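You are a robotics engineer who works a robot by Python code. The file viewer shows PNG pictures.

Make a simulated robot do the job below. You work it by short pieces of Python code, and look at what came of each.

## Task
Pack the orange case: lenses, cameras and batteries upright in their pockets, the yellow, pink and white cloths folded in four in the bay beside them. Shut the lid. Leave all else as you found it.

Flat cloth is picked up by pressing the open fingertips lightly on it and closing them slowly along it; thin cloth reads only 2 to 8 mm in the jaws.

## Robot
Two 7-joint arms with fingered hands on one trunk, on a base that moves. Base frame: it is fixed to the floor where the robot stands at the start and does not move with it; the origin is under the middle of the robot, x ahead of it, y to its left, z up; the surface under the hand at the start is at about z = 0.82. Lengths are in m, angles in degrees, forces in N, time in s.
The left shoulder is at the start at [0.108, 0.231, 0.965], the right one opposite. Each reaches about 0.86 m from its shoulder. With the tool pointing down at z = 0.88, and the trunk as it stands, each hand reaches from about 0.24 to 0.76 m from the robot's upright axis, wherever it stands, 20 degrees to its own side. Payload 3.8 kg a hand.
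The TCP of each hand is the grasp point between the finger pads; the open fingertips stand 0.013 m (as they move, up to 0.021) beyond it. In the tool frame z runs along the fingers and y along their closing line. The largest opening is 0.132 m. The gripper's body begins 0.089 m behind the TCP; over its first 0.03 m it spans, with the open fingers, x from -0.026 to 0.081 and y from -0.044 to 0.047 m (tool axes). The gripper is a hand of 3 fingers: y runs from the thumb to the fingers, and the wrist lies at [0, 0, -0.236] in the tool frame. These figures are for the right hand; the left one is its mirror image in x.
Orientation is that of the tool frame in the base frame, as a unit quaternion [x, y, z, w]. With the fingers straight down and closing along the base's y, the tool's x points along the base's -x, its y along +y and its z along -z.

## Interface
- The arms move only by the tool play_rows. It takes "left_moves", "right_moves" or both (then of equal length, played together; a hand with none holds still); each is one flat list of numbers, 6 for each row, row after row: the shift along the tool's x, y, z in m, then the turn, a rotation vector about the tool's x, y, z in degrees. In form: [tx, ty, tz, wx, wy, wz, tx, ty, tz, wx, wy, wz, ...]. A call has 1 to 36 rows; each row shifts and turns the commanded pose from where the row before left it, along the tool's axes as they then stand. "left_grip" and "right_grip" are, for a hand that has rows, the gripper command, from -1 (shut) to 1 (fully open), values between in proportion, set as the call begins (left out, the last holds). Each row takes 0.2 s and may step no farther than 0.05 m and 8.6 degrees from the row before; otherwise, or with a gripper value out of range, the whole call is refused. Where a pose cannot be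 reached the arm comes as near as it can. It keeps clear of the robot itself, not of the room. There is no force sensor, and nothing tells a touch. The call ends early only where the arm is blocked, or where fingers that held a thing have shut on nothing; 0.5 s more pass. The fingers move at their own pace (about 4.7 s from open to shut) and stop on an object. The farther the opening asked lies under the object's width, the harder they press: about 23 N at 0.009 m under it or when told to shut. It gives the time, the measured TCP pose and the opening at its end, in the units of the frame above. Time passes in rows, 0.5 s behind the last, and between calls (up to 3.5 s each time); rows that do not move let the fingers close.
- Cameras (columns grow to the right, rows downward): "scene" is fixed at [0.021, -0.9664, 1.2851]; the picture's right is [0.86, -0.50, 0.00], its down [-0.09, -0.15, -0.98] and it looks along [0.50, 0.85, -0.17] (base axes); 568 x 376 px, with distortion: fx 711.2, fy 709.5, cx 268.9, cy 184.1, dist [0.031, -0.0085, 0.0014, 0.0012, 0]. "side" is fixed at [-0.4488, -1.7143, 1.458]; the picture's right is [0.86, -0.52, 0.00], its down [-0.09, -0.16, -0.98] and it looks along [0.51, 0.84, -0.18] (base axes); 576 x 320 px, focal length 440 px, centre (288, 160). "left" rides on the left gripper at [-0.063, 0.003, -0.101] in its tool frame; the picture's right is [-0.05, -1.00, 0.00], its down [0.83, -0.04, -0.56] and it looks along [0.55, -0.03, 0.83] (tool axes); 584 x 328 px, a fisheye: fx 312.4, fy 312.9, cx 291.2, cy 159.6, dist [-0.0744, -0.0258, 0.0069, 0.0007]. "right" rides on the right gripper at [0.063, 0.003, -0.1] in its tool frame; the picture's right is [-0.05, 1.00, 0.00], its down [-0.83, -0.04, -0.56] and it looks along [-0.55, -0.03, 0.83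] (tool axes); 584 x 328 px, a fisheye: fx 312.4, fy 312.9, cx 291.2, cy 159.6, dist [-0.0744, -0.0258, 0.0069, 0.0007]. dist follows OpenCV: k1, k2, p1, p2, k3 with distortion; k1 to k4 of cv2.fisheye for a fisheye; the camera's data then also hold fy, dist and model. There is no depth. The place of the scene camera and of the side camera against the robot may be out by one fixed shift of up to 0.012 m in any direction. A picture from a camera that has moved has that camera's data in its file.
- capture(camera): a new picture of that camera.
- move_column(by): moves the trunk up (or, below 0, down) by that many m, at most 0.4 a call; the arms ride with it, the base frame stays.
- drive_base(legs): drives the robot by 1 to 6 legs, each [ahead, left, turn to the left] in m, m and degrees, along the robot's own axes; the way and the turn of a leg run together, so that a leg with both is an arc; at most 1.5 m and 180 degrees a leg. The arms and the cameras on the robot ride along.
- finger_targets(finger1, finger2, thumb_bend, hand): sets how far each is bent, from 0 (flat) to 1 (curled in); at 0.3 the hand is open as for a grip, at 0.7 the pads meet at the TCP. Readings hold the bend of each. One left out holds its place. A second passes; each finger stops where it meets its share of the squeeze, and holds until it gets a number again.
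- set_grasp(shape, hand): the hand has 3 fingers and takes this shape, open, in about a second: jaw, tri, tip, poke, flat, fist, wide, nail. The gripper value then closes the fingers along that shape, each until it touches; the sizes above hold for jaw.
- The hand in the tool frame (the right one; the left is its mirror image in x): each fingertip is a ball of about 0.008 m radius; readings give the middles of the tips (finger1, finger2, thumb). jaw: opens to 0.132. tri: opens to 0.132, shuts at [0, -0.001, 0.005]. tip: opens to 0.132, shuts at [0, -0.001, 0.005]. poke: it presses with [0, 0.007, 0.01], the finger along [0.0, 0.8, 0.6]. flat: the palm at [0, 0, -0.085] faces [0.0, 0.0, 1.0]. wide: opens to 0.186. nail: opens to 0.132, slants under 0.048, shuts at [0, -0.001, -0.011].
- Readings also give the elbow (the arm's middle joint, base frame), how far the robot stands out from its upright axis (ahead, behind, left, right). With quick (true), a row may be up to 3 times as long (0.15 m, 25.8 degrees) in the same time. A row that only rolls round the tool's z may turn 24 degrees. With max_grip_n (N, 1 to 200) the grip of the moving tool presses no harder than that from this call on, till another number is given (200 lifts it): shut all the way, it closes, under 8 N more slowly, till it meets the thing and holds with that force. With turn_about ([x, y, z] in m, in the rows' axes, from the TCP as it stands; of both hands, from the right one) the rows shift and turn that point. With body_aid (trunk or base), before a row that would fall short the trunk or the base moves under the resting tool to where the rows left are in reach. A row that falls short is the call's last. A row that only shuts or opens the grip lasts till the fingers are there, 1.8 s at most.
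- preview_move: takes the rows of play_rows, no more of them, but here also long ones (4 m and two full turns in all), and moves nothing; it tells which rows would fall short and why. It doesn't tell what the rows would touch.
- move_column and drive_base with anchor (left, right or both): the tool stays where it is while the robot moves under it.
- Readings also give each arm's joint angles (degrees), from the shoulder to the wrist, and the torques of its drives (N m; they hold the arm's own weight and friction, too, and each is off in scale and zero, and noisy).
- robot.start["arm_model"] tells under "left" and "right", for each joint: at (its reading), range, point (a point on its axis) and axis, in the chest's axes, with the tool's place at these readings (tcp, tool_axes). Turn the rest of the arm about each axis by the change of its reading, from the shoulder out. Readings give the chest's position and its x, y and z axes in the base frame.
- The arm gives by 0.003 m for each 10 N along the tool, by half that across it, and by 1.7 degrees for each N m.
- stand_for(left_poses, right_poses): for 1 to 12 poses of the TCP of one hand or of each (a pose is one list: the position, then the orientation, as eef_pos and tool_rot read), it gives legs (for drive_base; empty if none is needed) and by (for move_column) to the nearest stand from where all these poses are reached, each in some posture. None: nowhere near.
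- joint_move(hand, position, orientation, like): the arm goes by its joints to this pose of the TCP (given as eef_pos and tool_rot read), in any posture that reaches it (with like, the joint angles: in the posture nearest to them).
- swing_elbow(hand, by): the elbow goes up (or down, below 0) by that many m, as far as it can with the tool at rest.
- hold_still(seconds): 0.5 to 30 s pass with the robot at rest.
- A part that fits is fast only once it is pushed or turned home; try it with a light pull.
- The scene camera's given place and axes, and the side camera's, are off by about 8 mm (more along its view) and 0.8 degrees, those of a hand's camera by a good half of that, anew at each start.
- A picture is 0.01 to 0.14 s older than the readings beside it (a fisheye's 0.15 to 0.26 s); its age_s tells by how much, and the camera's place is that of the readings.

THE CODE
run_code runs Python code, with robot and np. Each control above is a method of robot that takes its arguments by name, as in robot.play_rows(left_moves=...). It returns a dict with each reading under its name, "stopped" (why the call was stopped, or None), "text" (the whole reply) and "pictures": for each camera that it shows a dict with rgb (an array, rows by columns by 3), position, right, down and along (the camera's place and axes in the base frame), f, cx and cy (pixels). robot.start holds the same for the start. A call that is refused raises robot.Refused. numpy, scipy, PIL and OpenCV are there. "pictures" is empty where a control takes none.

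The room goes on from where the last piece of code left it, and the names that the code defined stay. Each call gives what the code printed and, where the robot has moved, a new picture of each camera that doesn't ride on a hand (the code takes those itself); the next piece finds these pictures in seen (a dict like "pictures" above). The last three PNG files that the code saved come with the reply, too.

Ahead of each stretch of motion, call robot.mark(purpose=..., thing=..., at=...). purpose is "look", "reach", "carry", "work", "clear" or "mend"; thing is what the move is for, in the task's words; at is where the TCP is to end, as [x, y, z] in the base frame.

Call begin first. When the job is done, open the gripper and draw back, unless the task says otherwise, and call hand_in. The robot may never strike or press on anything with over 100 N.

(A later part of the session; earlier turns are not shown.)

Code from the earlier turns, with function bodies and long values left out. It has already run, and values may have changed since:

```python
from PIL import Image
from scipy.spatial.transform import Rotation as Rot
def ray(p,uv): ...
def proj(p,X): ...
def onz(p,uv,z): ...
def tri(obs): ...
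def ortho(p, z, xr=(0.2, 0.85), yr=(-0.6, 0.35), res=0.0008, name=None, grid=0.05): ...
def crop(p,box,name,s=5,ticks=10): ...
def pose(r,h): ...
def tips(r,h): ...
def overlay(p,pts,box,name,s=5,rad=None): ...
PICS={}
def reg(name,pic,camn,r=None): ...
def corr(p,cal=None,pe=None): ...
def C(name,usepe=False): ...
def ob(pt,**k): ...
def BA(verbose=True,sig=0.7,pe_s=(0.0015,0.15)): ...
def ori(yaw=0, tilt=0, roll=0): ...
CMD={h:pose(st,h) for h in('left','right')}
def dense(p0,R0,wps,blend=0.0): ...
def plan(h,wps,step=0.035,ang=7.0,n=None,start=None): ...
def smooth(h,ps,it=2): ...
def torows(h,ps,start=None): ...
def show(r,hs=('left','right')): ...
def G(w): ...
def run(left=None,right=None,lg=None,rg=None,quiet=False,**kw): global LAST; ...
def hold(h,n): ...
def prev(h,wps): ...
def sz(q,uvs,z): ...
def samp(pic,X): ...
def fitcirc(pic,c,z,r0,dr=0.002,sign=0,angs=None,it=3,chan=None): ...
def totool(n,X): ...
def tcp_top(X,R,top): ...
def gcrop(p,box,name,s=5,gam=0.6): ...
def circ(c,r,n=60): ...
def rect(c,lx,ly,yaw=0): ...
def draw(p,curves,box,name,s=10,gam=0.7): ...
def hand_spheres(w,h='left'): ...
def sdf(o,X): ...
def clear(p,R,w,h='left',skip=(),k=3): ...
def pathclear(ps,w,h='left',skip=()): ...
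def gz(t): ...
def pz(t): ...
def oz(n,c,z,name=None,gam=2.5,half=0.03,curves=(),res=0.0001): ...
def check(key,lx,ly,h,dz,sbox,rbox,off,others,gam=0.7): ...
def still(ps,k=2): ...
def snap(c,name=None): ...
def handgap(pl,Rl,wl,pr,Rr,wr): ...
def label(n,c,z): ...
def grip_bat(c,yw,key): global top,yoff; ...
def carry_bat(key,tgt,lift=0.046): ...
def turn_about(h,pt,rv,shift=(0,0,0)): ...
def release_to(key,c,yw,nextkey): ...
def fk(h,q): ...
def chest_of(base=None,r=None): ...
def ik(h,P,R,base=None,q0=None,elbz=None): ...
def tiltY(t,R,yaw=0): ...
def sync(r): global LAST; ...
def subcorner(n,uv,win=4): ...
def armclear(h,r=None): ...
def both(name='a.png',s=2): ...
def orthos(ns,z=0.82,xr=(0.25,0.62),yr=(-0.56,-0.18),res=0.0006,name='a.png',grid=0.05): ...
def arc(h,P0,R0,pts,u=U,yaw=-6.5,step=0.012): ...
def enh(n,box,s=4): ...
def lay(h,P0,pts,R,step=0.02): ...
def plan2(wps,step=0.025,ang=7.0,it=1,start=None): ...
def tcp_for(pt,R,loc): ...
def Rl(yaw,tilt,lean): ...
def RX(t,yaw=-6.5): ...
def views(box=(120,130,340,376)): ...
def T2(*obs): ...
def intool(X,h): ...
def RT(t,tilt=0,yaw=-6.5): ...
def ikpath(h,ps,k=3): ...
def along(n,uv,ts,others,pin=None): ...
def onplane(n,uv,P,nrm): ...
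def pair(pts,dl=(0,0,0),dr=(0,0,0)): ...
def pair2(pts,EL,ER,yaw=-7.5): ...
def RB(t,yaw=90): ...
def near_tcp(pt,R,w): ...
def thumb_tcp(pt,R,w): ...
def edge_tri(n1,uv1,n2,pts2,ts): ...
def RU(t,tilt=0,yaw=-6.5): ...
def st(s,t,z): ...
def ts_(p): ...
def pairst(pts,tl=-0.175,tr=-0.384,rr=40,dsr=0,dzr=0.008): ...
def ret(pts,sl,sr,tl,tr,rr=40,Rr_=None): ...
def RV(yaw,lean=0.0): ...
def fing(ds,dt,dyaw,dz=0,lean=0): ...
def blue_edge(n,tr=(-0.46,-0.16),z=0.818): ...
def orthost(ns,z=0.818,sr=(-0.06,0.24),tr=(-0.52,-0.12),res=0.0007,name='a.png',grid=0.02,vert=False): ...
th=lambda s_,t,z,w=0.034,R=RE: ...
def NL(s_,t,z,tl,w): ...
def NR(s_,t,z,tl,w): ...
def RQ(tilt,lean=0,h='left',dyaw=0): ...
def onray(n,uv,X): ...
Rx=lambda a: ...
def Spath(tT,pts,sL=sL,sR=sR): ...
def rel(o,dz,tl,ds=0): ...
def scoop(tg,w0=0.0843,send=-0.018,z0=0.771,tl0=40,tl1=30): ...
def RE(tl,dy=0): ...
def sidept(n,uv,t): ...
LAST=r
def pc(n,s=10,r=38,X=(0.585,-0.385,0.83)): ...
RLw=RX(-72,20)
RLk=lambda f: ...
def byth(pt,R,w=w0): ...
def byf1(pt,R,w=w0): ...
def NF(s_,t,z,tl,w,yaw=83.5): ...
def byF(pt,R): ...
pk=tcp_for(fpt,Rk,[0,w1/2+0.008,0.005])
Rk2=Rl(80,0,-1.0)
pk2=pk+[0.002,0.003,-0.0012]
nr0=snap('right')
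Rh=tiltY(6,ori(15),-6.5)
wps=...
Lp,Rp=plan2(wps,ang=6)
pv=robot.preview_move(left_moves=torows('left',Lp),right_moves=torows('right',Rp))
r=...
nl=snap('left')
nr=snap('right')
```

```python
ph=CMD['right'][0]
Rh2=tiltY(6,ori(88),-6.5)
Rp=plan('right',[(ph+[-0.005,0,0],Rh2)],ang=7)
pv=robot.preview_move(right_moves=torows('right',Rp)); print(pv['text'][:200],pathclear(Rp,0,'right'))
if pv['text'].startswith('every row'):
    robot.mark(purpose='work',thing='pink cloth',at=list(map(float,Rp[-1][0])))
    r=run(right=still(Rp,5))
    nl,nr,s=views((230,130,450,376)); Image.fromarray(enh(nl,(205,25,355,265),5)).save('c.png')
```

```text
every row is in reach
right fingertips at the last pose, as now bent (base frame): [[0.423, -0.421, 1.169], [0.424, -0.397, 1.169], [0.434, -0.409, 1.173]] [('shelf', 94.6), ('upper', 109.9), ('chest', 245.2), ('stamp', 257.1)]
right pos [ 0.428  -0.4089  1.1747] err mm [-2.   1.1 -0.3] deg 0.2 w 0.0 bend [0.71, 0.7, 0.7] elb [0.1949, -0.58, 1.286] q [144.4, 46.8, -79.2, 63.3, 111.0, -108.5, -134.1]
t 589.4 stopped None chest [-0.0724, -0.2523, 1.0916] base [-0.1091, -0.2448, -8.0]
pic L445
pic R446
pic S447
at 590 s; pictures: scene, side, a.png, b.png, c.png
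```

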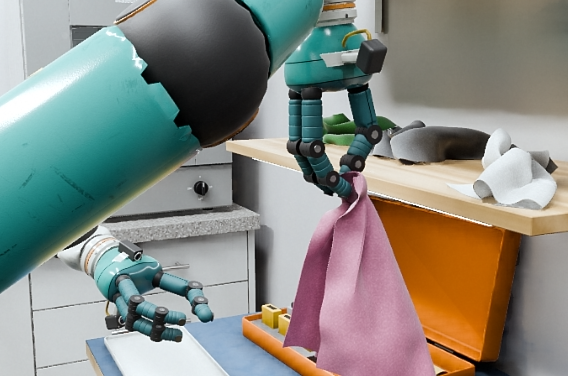

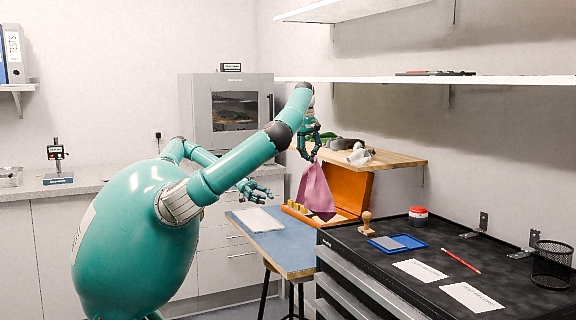

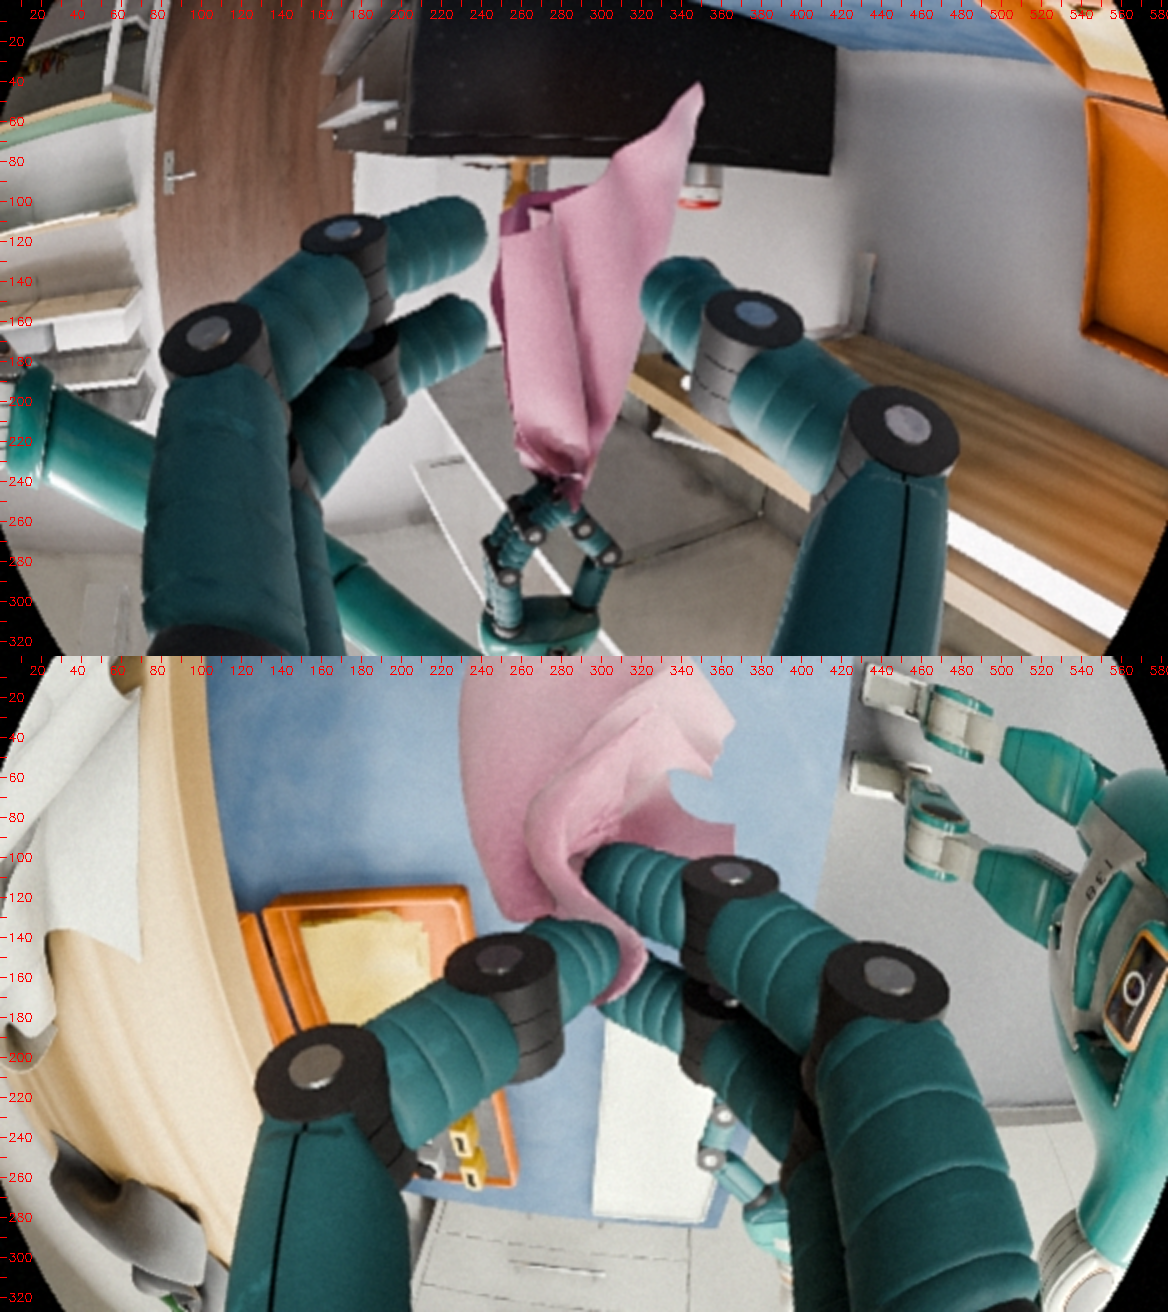

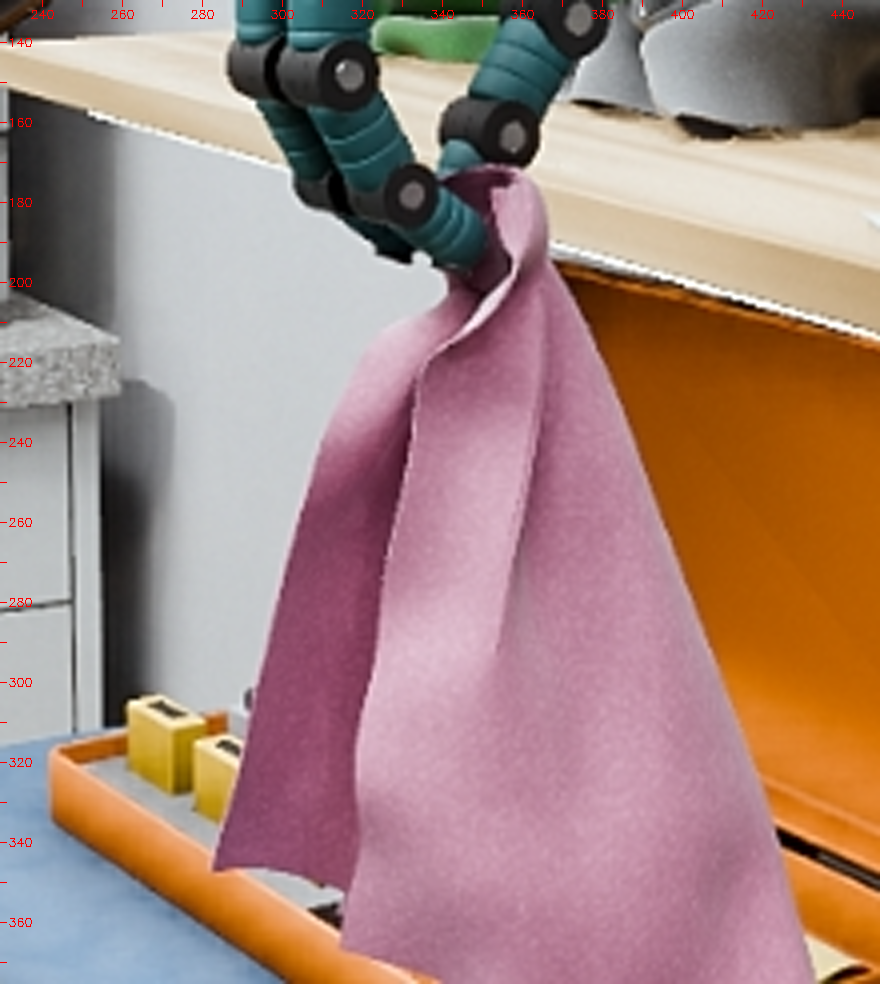

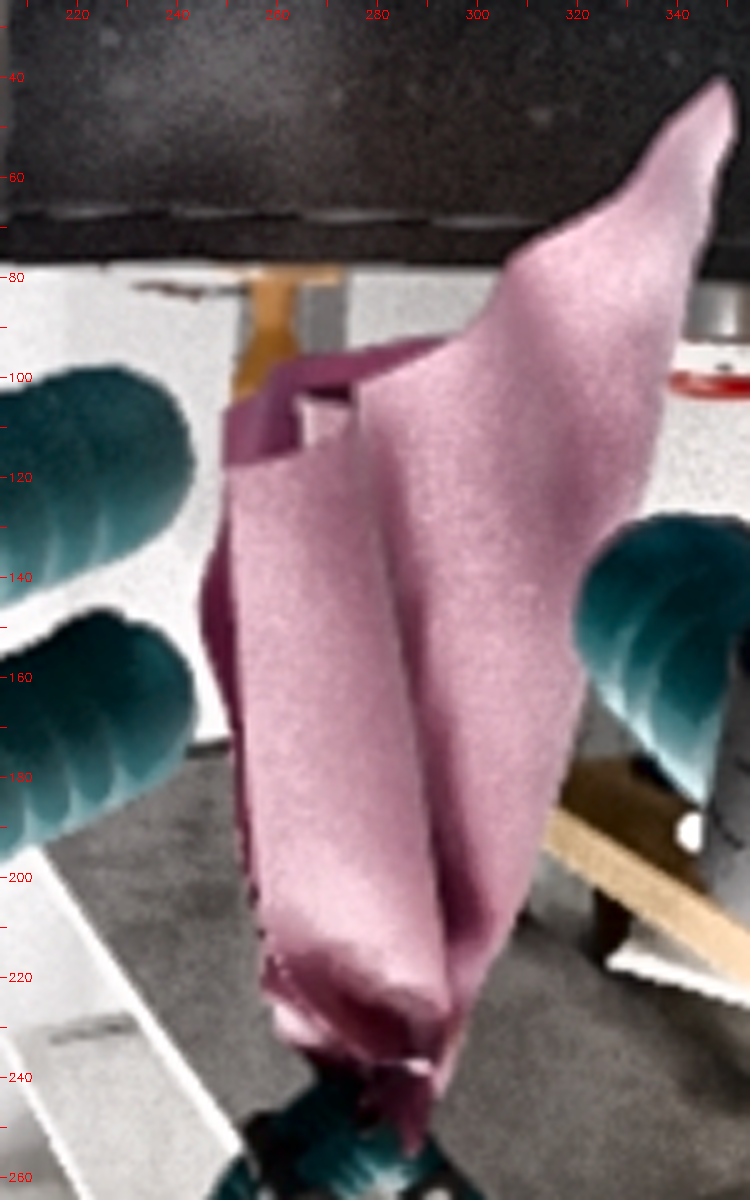

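```python
nl,nr,s=views((260,260,380,376)); d=snap('side')
Image.fromarray(enh(nl,(225,80,325,180),9)).save('c.png')
Image.fromarray(np.hstack([enh(nr,(300,0,390,110),8),enh(d,(280,165,335,233),13)[:880]])).save('a.png')
```

```text
pic L448
pic R449
pic S450
pic D451
at 593 s; pictures: b.png, c.png, a.png
```

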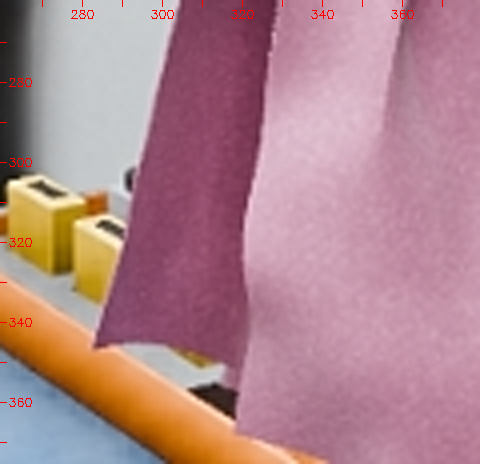

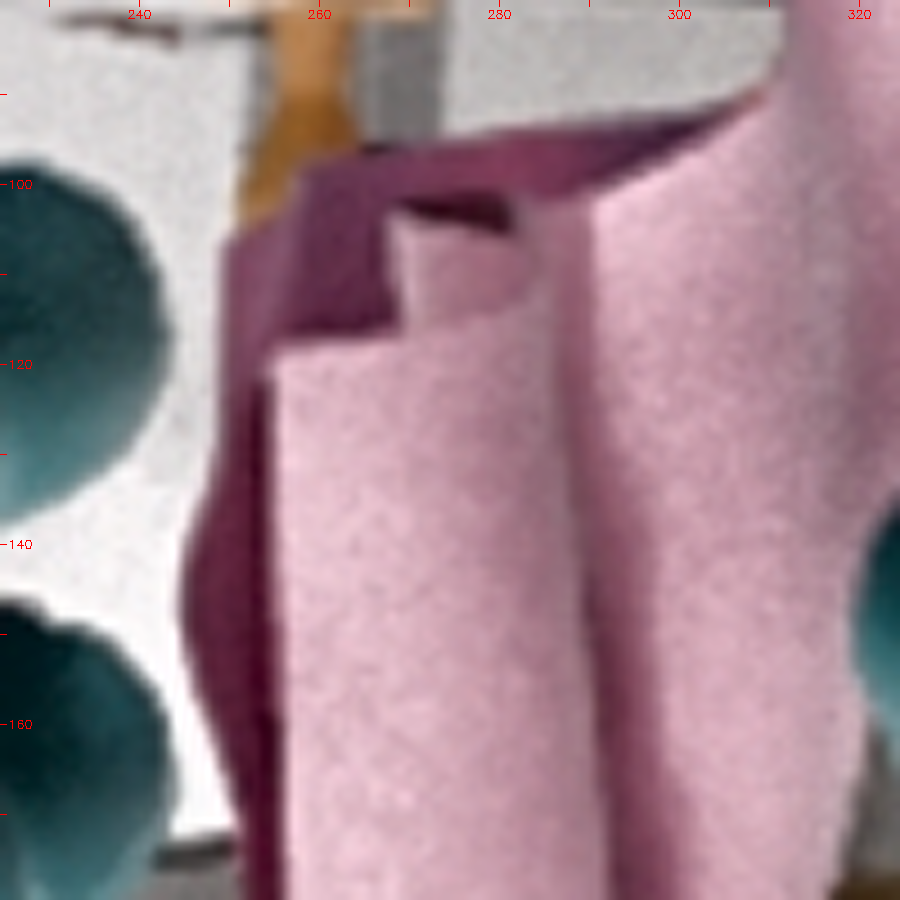

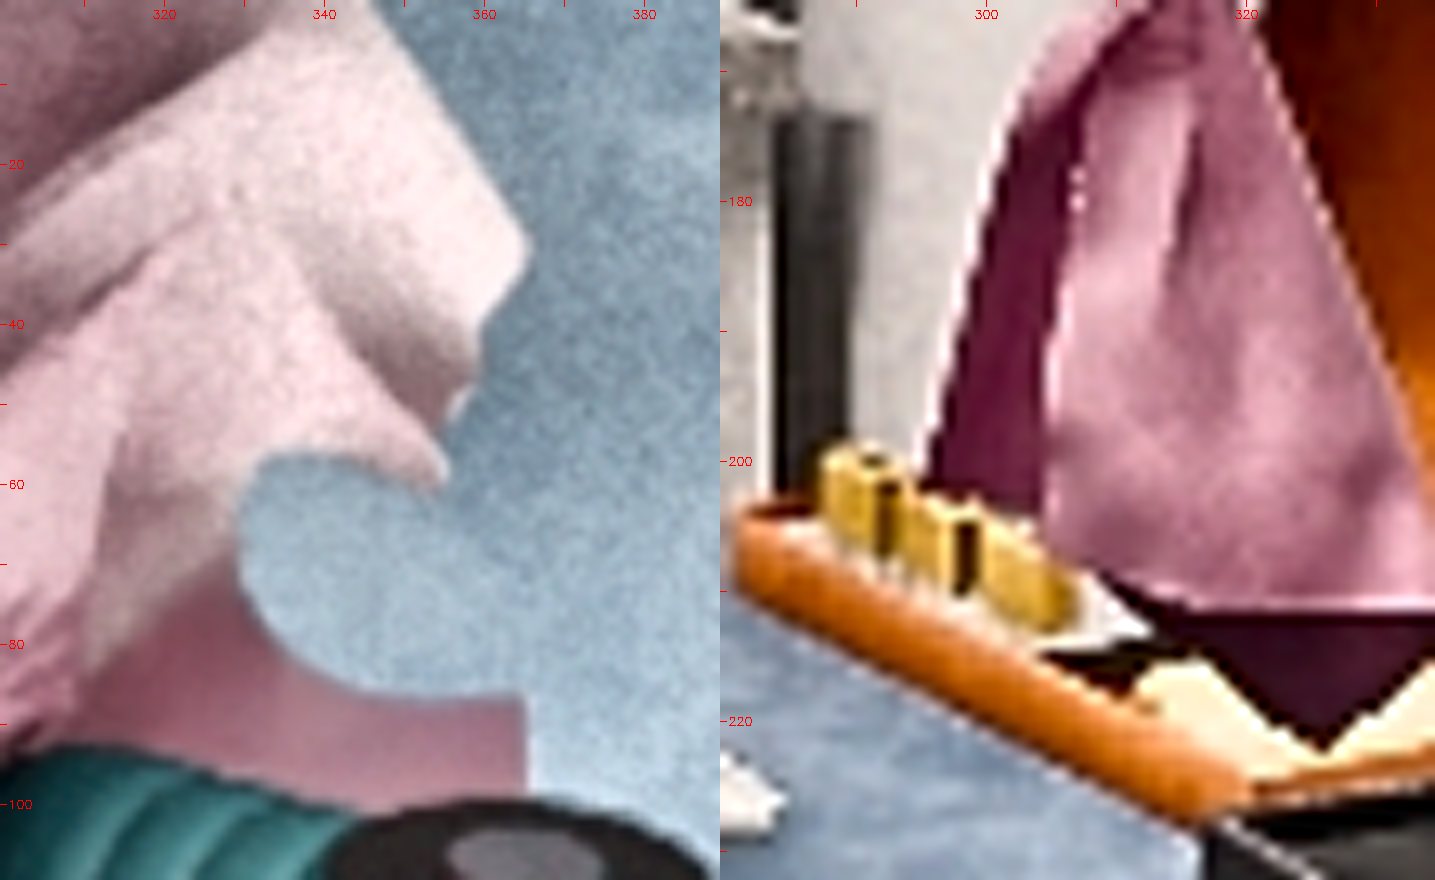

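```python
D_=T2(('L448',(254,118)),('R449',(365,87)),('S450',(282.5,347)))
Dm=T2(('L448',(284,111)),('R449',(334,79)))
Rg_=T2(('L448',(268,103)),('R449',(353,60)))
B_=T2(('L448',(249,106)),('R449',(365,30)),('S450',(318,368)))
ph,Rh_=pose(LAST,'right')
for n,X in [('D',D_),('Dm',Dm),('ridge',Rg_),('B',B_)]: print(n,(X-ph).round(3),round(np.linalg.norm(X-ph),3))
for uv in [(345,85.5),(335,80),(329.5,68),(335,56.5)]: print(uv,(onz(C('R449'),[uv],D_[2]-0.008)[0]-ph).round(3))
for yaw in (10,20,30,40):
    for P in [(0.40,-0.36,0.99),(0.42,-0.40,0.99)]: print(yaw,P,ik('left',P,RX(-75,yaw)))
```

```text
[ 0.3879 -0.3676  0.9991] [0.0013, 0.0029, 0.0027]
[ 0.4157 -0.3711  0.992 ] [0.0016, 0.0016]
[ 0.4006 -0.3873  0.9861] [0.0055, 0.0055]
[ 0.3918 -0.4221  0.9951] [0.0044, 0.0079, 0.0046]
D [-0.04   0.041 -0.176] 0.185
Dm [-0.012  0.038 -0.183] 0.187
ridge [-0.027  0.022 -0.189] 0.192
B [-0.036 -0.013 -0.18 ] 0.184
(345, 85.5) [-0.024  0.044 -0.184]
(335, 80) [-0.015  0.038 -0.184]
(329.5, 68) [-0.01   0.026 -0.184]
(335, 56.5) [-0.016  0.015 -0.184]
10 (0.4, -0.36, 0.99) (array([ 98.,  68., -76., 117.,  90.,  -6., -93.]), 0.0, array([0.278, 0.149, 1.098]))
10 (0.42, -0.4, 0.99) (array([103.,  60., -79., 110.,  89.,  -6., -90.]), 0.0, array([0.3  , 0.109, 1.1  ]))
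20 (0.4, -0.36, 0.99) (array([ 85.,  64., -59., 124.,  40., -24., -46.]), 0.0, array([0.273, 0.15 , 1.042]))
20 (0.42, -0.4, 0.99) (array([ 89.,  56., -62., 117.,  40., -25., -47.]), 0.0, array([0.294, 0.11 , 1.038]))
30 (0.4, -0.36, 0.99) (array([ 82.,  59., -56., 130.,  23., -40., -31.]), 0.0, array([0.277, 0.135, 1.019]))
30 (0.42, -0.4, 0.99) (array([ 87.,  52., -59., 122.,  23., -40., -32.]), 0.0, array([0.296, 0.095, 1.016]))
40 (0.4, -0.36, 0.99) (array([ 85.,  54., -59., 133.,  13., -57., -21.]), 0.0, array([0.289, 0.11 , 1.014]))
40 (0.42, -0.4, 0.99) (array([ 88.,  48., -61., 125.,  13., -56., -22.]), 0.0, array([0.303, 0.07 , 1.011]))
at 593 s; pictures: none, as the robot has not moved
```

```python
ph2=np.array([0.42,-0.435,1.175]); Rh3=tiltY(6,ori(37),-6.5)
Dn=ph2+Rot.from_euler('z',-51,degrees=True).apply([-0.040,0.041,-0.176])
RGl=RX(-80,34); pre=Dn+RGl.apply([0.015,0,-0.065]); print(Dn,pre,RGl.apply([1,0,0]),RGl.apply([0,0,1]))
Lp,Rp=plan2([(pre,RGl,ph2,Rh3,0.014)],ang=6)
pv=robot.preview_move(left_moves=torows('left',Lp),right_moves=torows('right',Rp)); print(len(Lp),pv['text'][:100],pathclear(Lp,0.03,'left'),ik('left',pre,RGl))
if pv['text'].startswith('every row'):
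    robot.mark(purpose='reach',thing='pink cloth corner',at=list(map(float,Dn)))
    r=run(left=still(Lp,6),right=still(Rp,6))
    nl,nr,s=views((230,200,450,376)); Image.fromarray(enh(nl,(215,25,365,225),6)).save('c.png')
```

```text
[ 0.4267 -0.3781  0.999 ] [ 0.3924 -0.3272  1.0251] [ 0.0971 -0.144   0.9848] [ 0.5507 -0.8164 -0.1736]
9 every row is in reach
left fingertips at the last pose, as now bent (base frame): [[0.373, -0.342, 1 [('tray', 104.7), ('table', 115.2), ('shelf', 172.2), ('chest', 217.5)] (array([ 78.,  64., -50., 137.,  18., -44., -25.]), 0.0, array([0.26 , 0.161, 1.021]))
left pos [ 0.3898 -0.3272  1.0257] err mm [-2.6  0.   0.6] deg 0.2 w 0.031 bend [0.61, 0.61, 0.61] elb [0.247, 0.146, 0.9631] q [68.0, 55.1, -37.7, 136.6, 25.4, -48.4, -41.2]
right pos [ 0.4178 -0.4344  1.1756] err mm [-2.2  0.6  0.6] deg 0.4 w 0.0 bend [0.7, 0.71, 0.7] elb [0.178, -0.6059, 1.295] q [146.1, 52.3, -83.6, 68.7, 114.2, -105.9, -83.8]
t 596.1 stopped None chest [-0.0731, -0.2521, 1.0934] base [-0.1091, -0.2449, -8.0]
pic L452
pic R453
pic S454
at 597 s; pictures: scene, side, a.png, b.png, c.png
```

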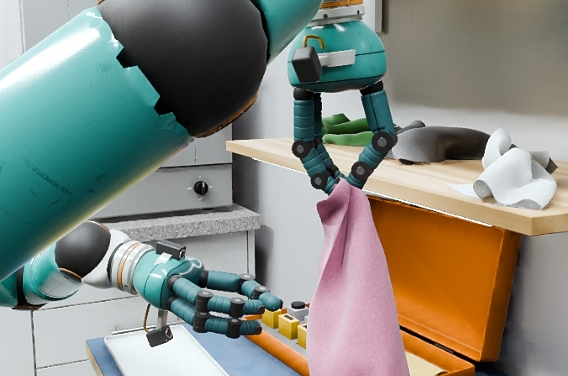

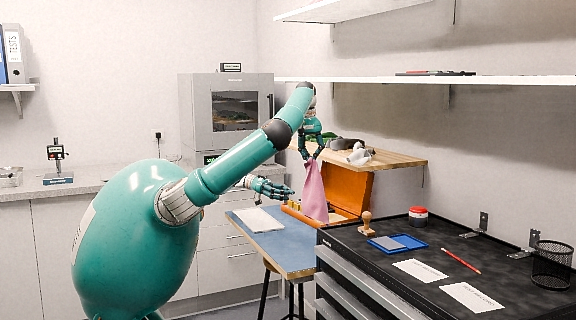

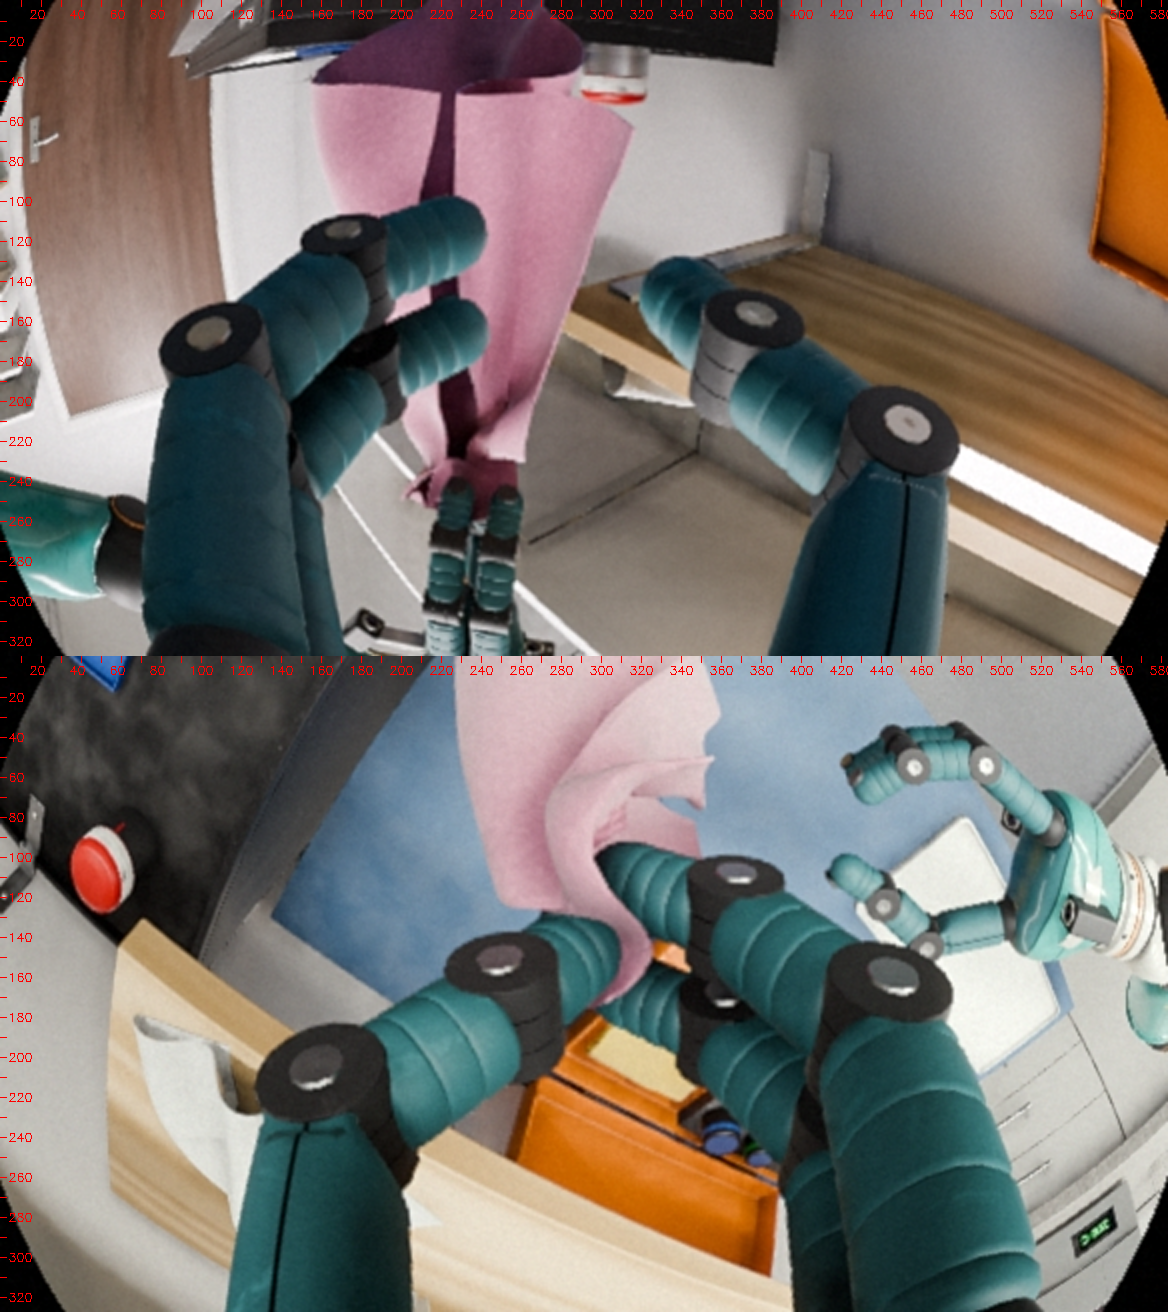

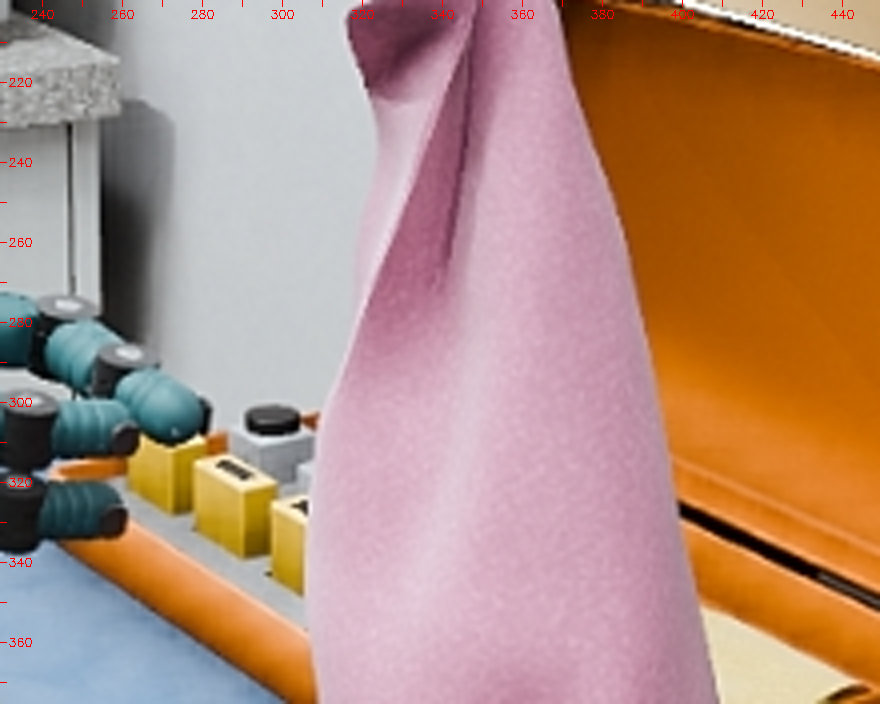

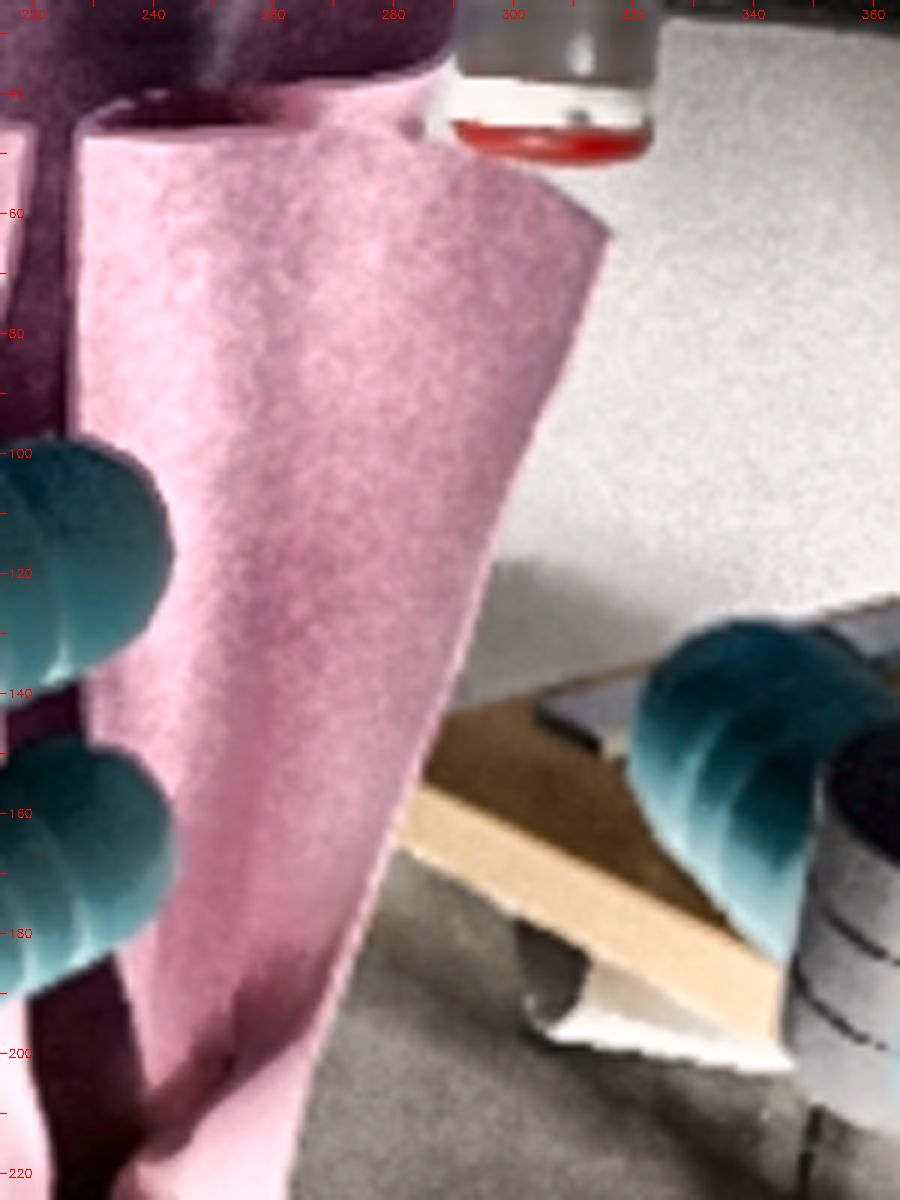

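```python
nl=snap('left'); nr=snap('right'); nl2=snap('left')
Image.fromarray(np.hstack([enh(nl,(215,25,345,155),7),enh(nl2,(215,25,345,155),7)])).save('a.png')
Image.fromarray(enh(nr,(290,10,400,120),8)).save('b.png')
```

```text
pic L455
pic R456
pic L457
at 597 s; pictures: a.png, b.png
```

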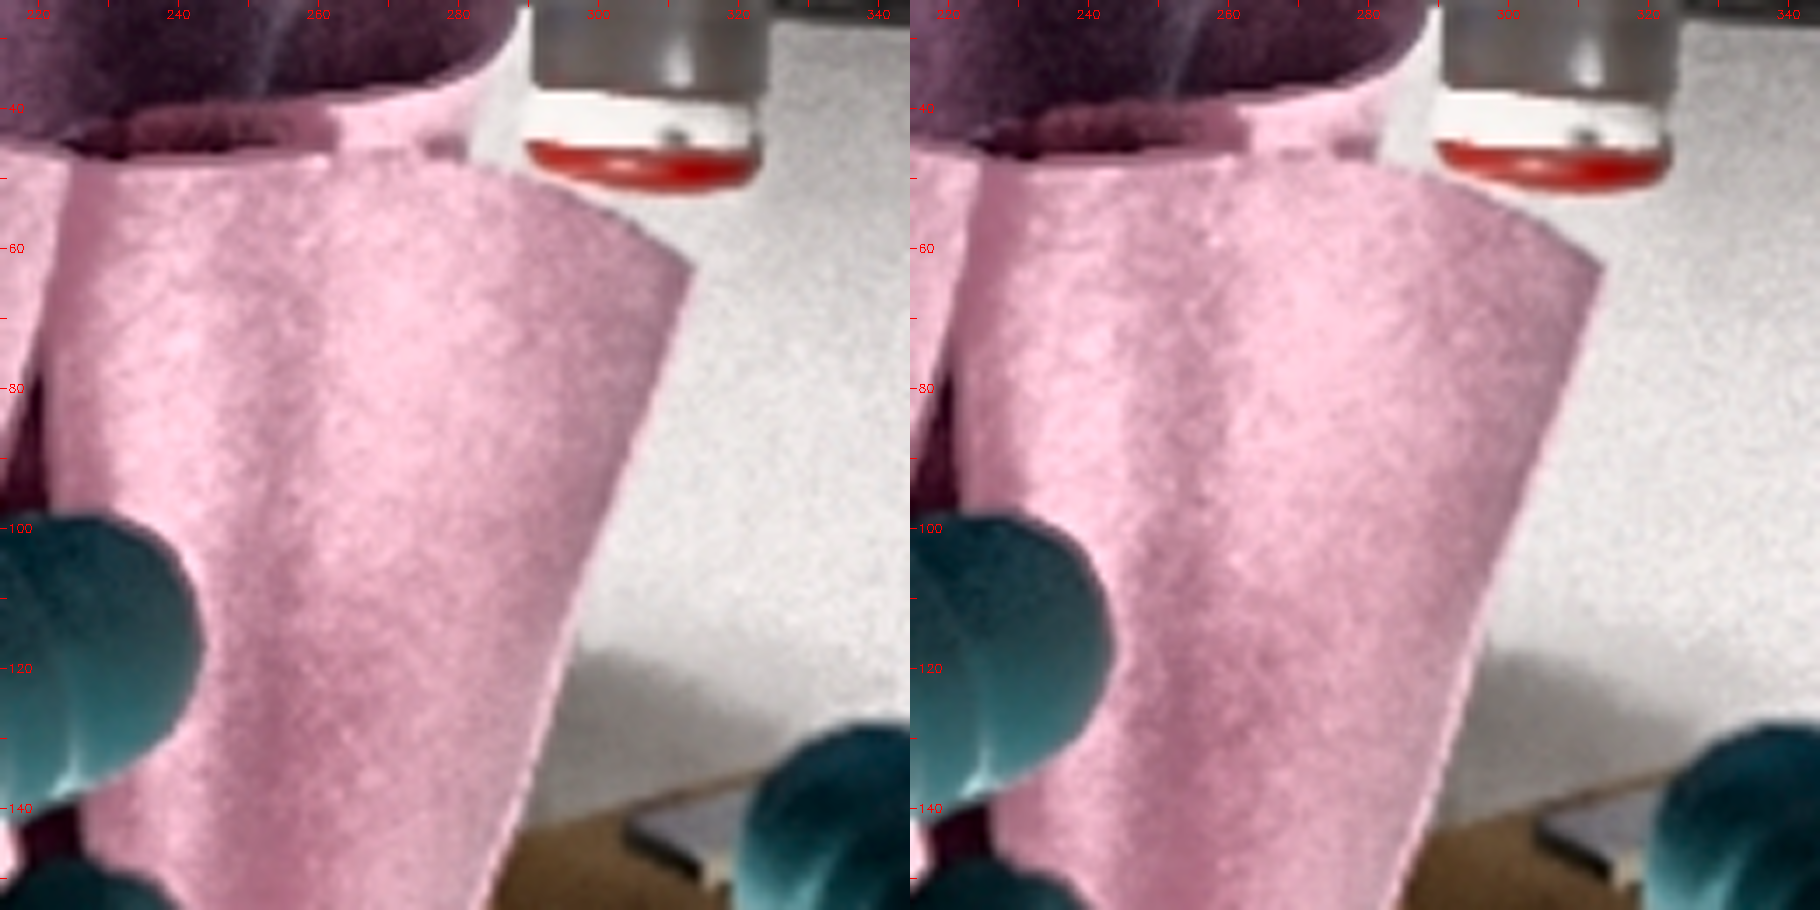

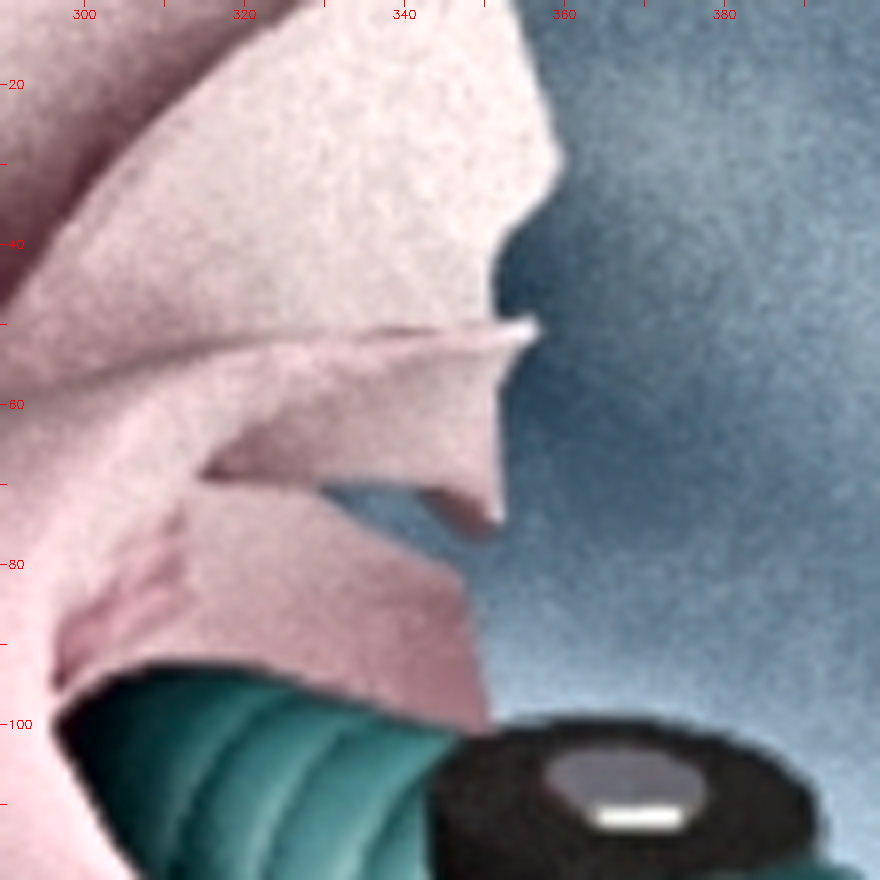

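```python
D_=T2(('L455',(314,62)),('R456',(347,82))); print(intool(D_,'left'),np.linalg.norm(D_-pose(LAST,'right')[0]))
along('L455',(314,62),np.arange(0.15,0.23,0.01),['R456'],pose(LAST,'right')[0])
for uv in [(300,54),(285,48),(270,46),(250,47)]:
    X=edge_tri('L455',uv,'R456',[(347,82),(330,70),(315,69)],np.arange(0.14,0.28,0.001)); print('    ',intool(X,'left'))
for uv in [(307,83),(299,105)]:
    X=edge_tri('L455',uv,'R456',[(347,82),(350,100),(352,130)],np.arange(0.14,0.28,0.001)); print('    ',intool(X,'left'))
```

```text
[ 0.4431 -0.3742  0.9982] [0.0005, 0.0005]
[-0.015  -0.0179  0.0725] 0.18899586842245472
0.15 [ 0.4215 -0.348   0.9949] [[381.0, 80.0]] 0.2
0.16 [ 0.4277 -0.3558  0.9958] [[371.0, 80.0]] 0.196
0.17 [ 0.434  -0.3635  0.9967] [[361.0, 80.0]] 0.193
0.18 [ 0.4402 -0.3713  0.9977] [[351.0, 81.0]] 0.19
0.19 [ 0.4464 -0.3791  0.9986] [[341.0, 81.0]] 0.188
0.2 [ 0.4527 -0.3868  0.9995] [[330.0, 82.0]] 0.186
0.21 [ 0.4589 -0.3946  1.0005] [[320.0, 83.0]] 0.184
0.22 [ 0.4652 -0.4024  1.0014] [[309.0, 83.0]] 0.183
0.23 [ 0.4714 -0.4101  1.0024] [[299.0, 84.0]] 0.183
(300, 54) [ 0.4445 -0.3911  0.9947] px 0.1 [332.  71.]
     [-0.0159 -0.0097  0.0877]
(285, 48) [ 0.445  -0.4092  0.9921] px 8.9 [316.  60.]
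     [-0.0158  0.      0.1032]
(270, 46) [ 0.4293 -0.4026  0.9903] px 18.9 [331.  51.]
     [-0.02    0.0094  0.0895]
(250, 47) [ 0.4173 -0.4069  0.991 ] px 31.0 [335.  39.]
     [-0.0198  0.0217  0.0863]
(307, 83) [ 0.4409 -0.3775  1.0113] px 0.5 [347.  84.]
     [-0.0019 -0.0143  0.0717]
(299, 105) [ 0.4378 -0.3802  1.0252] px 0.3 [348.  86.]
     [ 0.0119 -0.0103  0.0697]
at 597 s; pictures: none, as the robot has not moved
```

```python
RGl=RX(-80,20); pg=np.array([0.4448,-0.3984,1.0095]); pre=pg-RGl.apply([0,0,0.047])
Lp=smooth('left',plan('left',[(pre,RGl,0.016),(pg,RGl,0.012)]),1)
print(len(Lp),min(handgap(a,A,0.024,*CMD['right'],0) for a,A in Lp))
robot.mark(purpose='reach',thing='pink cloth corner',at=list(map(float,pg)))
r=run(left=still(Lp,3),lg=G(0.024))
nl,nr,s=views((230,200,450,376)); Image.fromarray(enh(nl,(200,40,380,240),6)).save('c.png')
```

```text
7 0.12903946618620712
left pos [ 0.4424 -0.3987  1.0105] err mm [-2.4 -0.3  1. ] deg 0.1 w 0.0232 bend [0.63, 0.63, 0.63] elb [0.288, 0.107, 1.0118] q [83.7, 53.3, -54.0, 112.3, 46.9, -21.8, -59.3]
t 598.6 stopped None chest [-0.0731, -0.2521, 1.0934] base [-0.1091, -0.2448, -8.0]
pic L458
pic R459
pic S460
at 599 s; pictures: scene, side, a.png, b.png, c.png
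```

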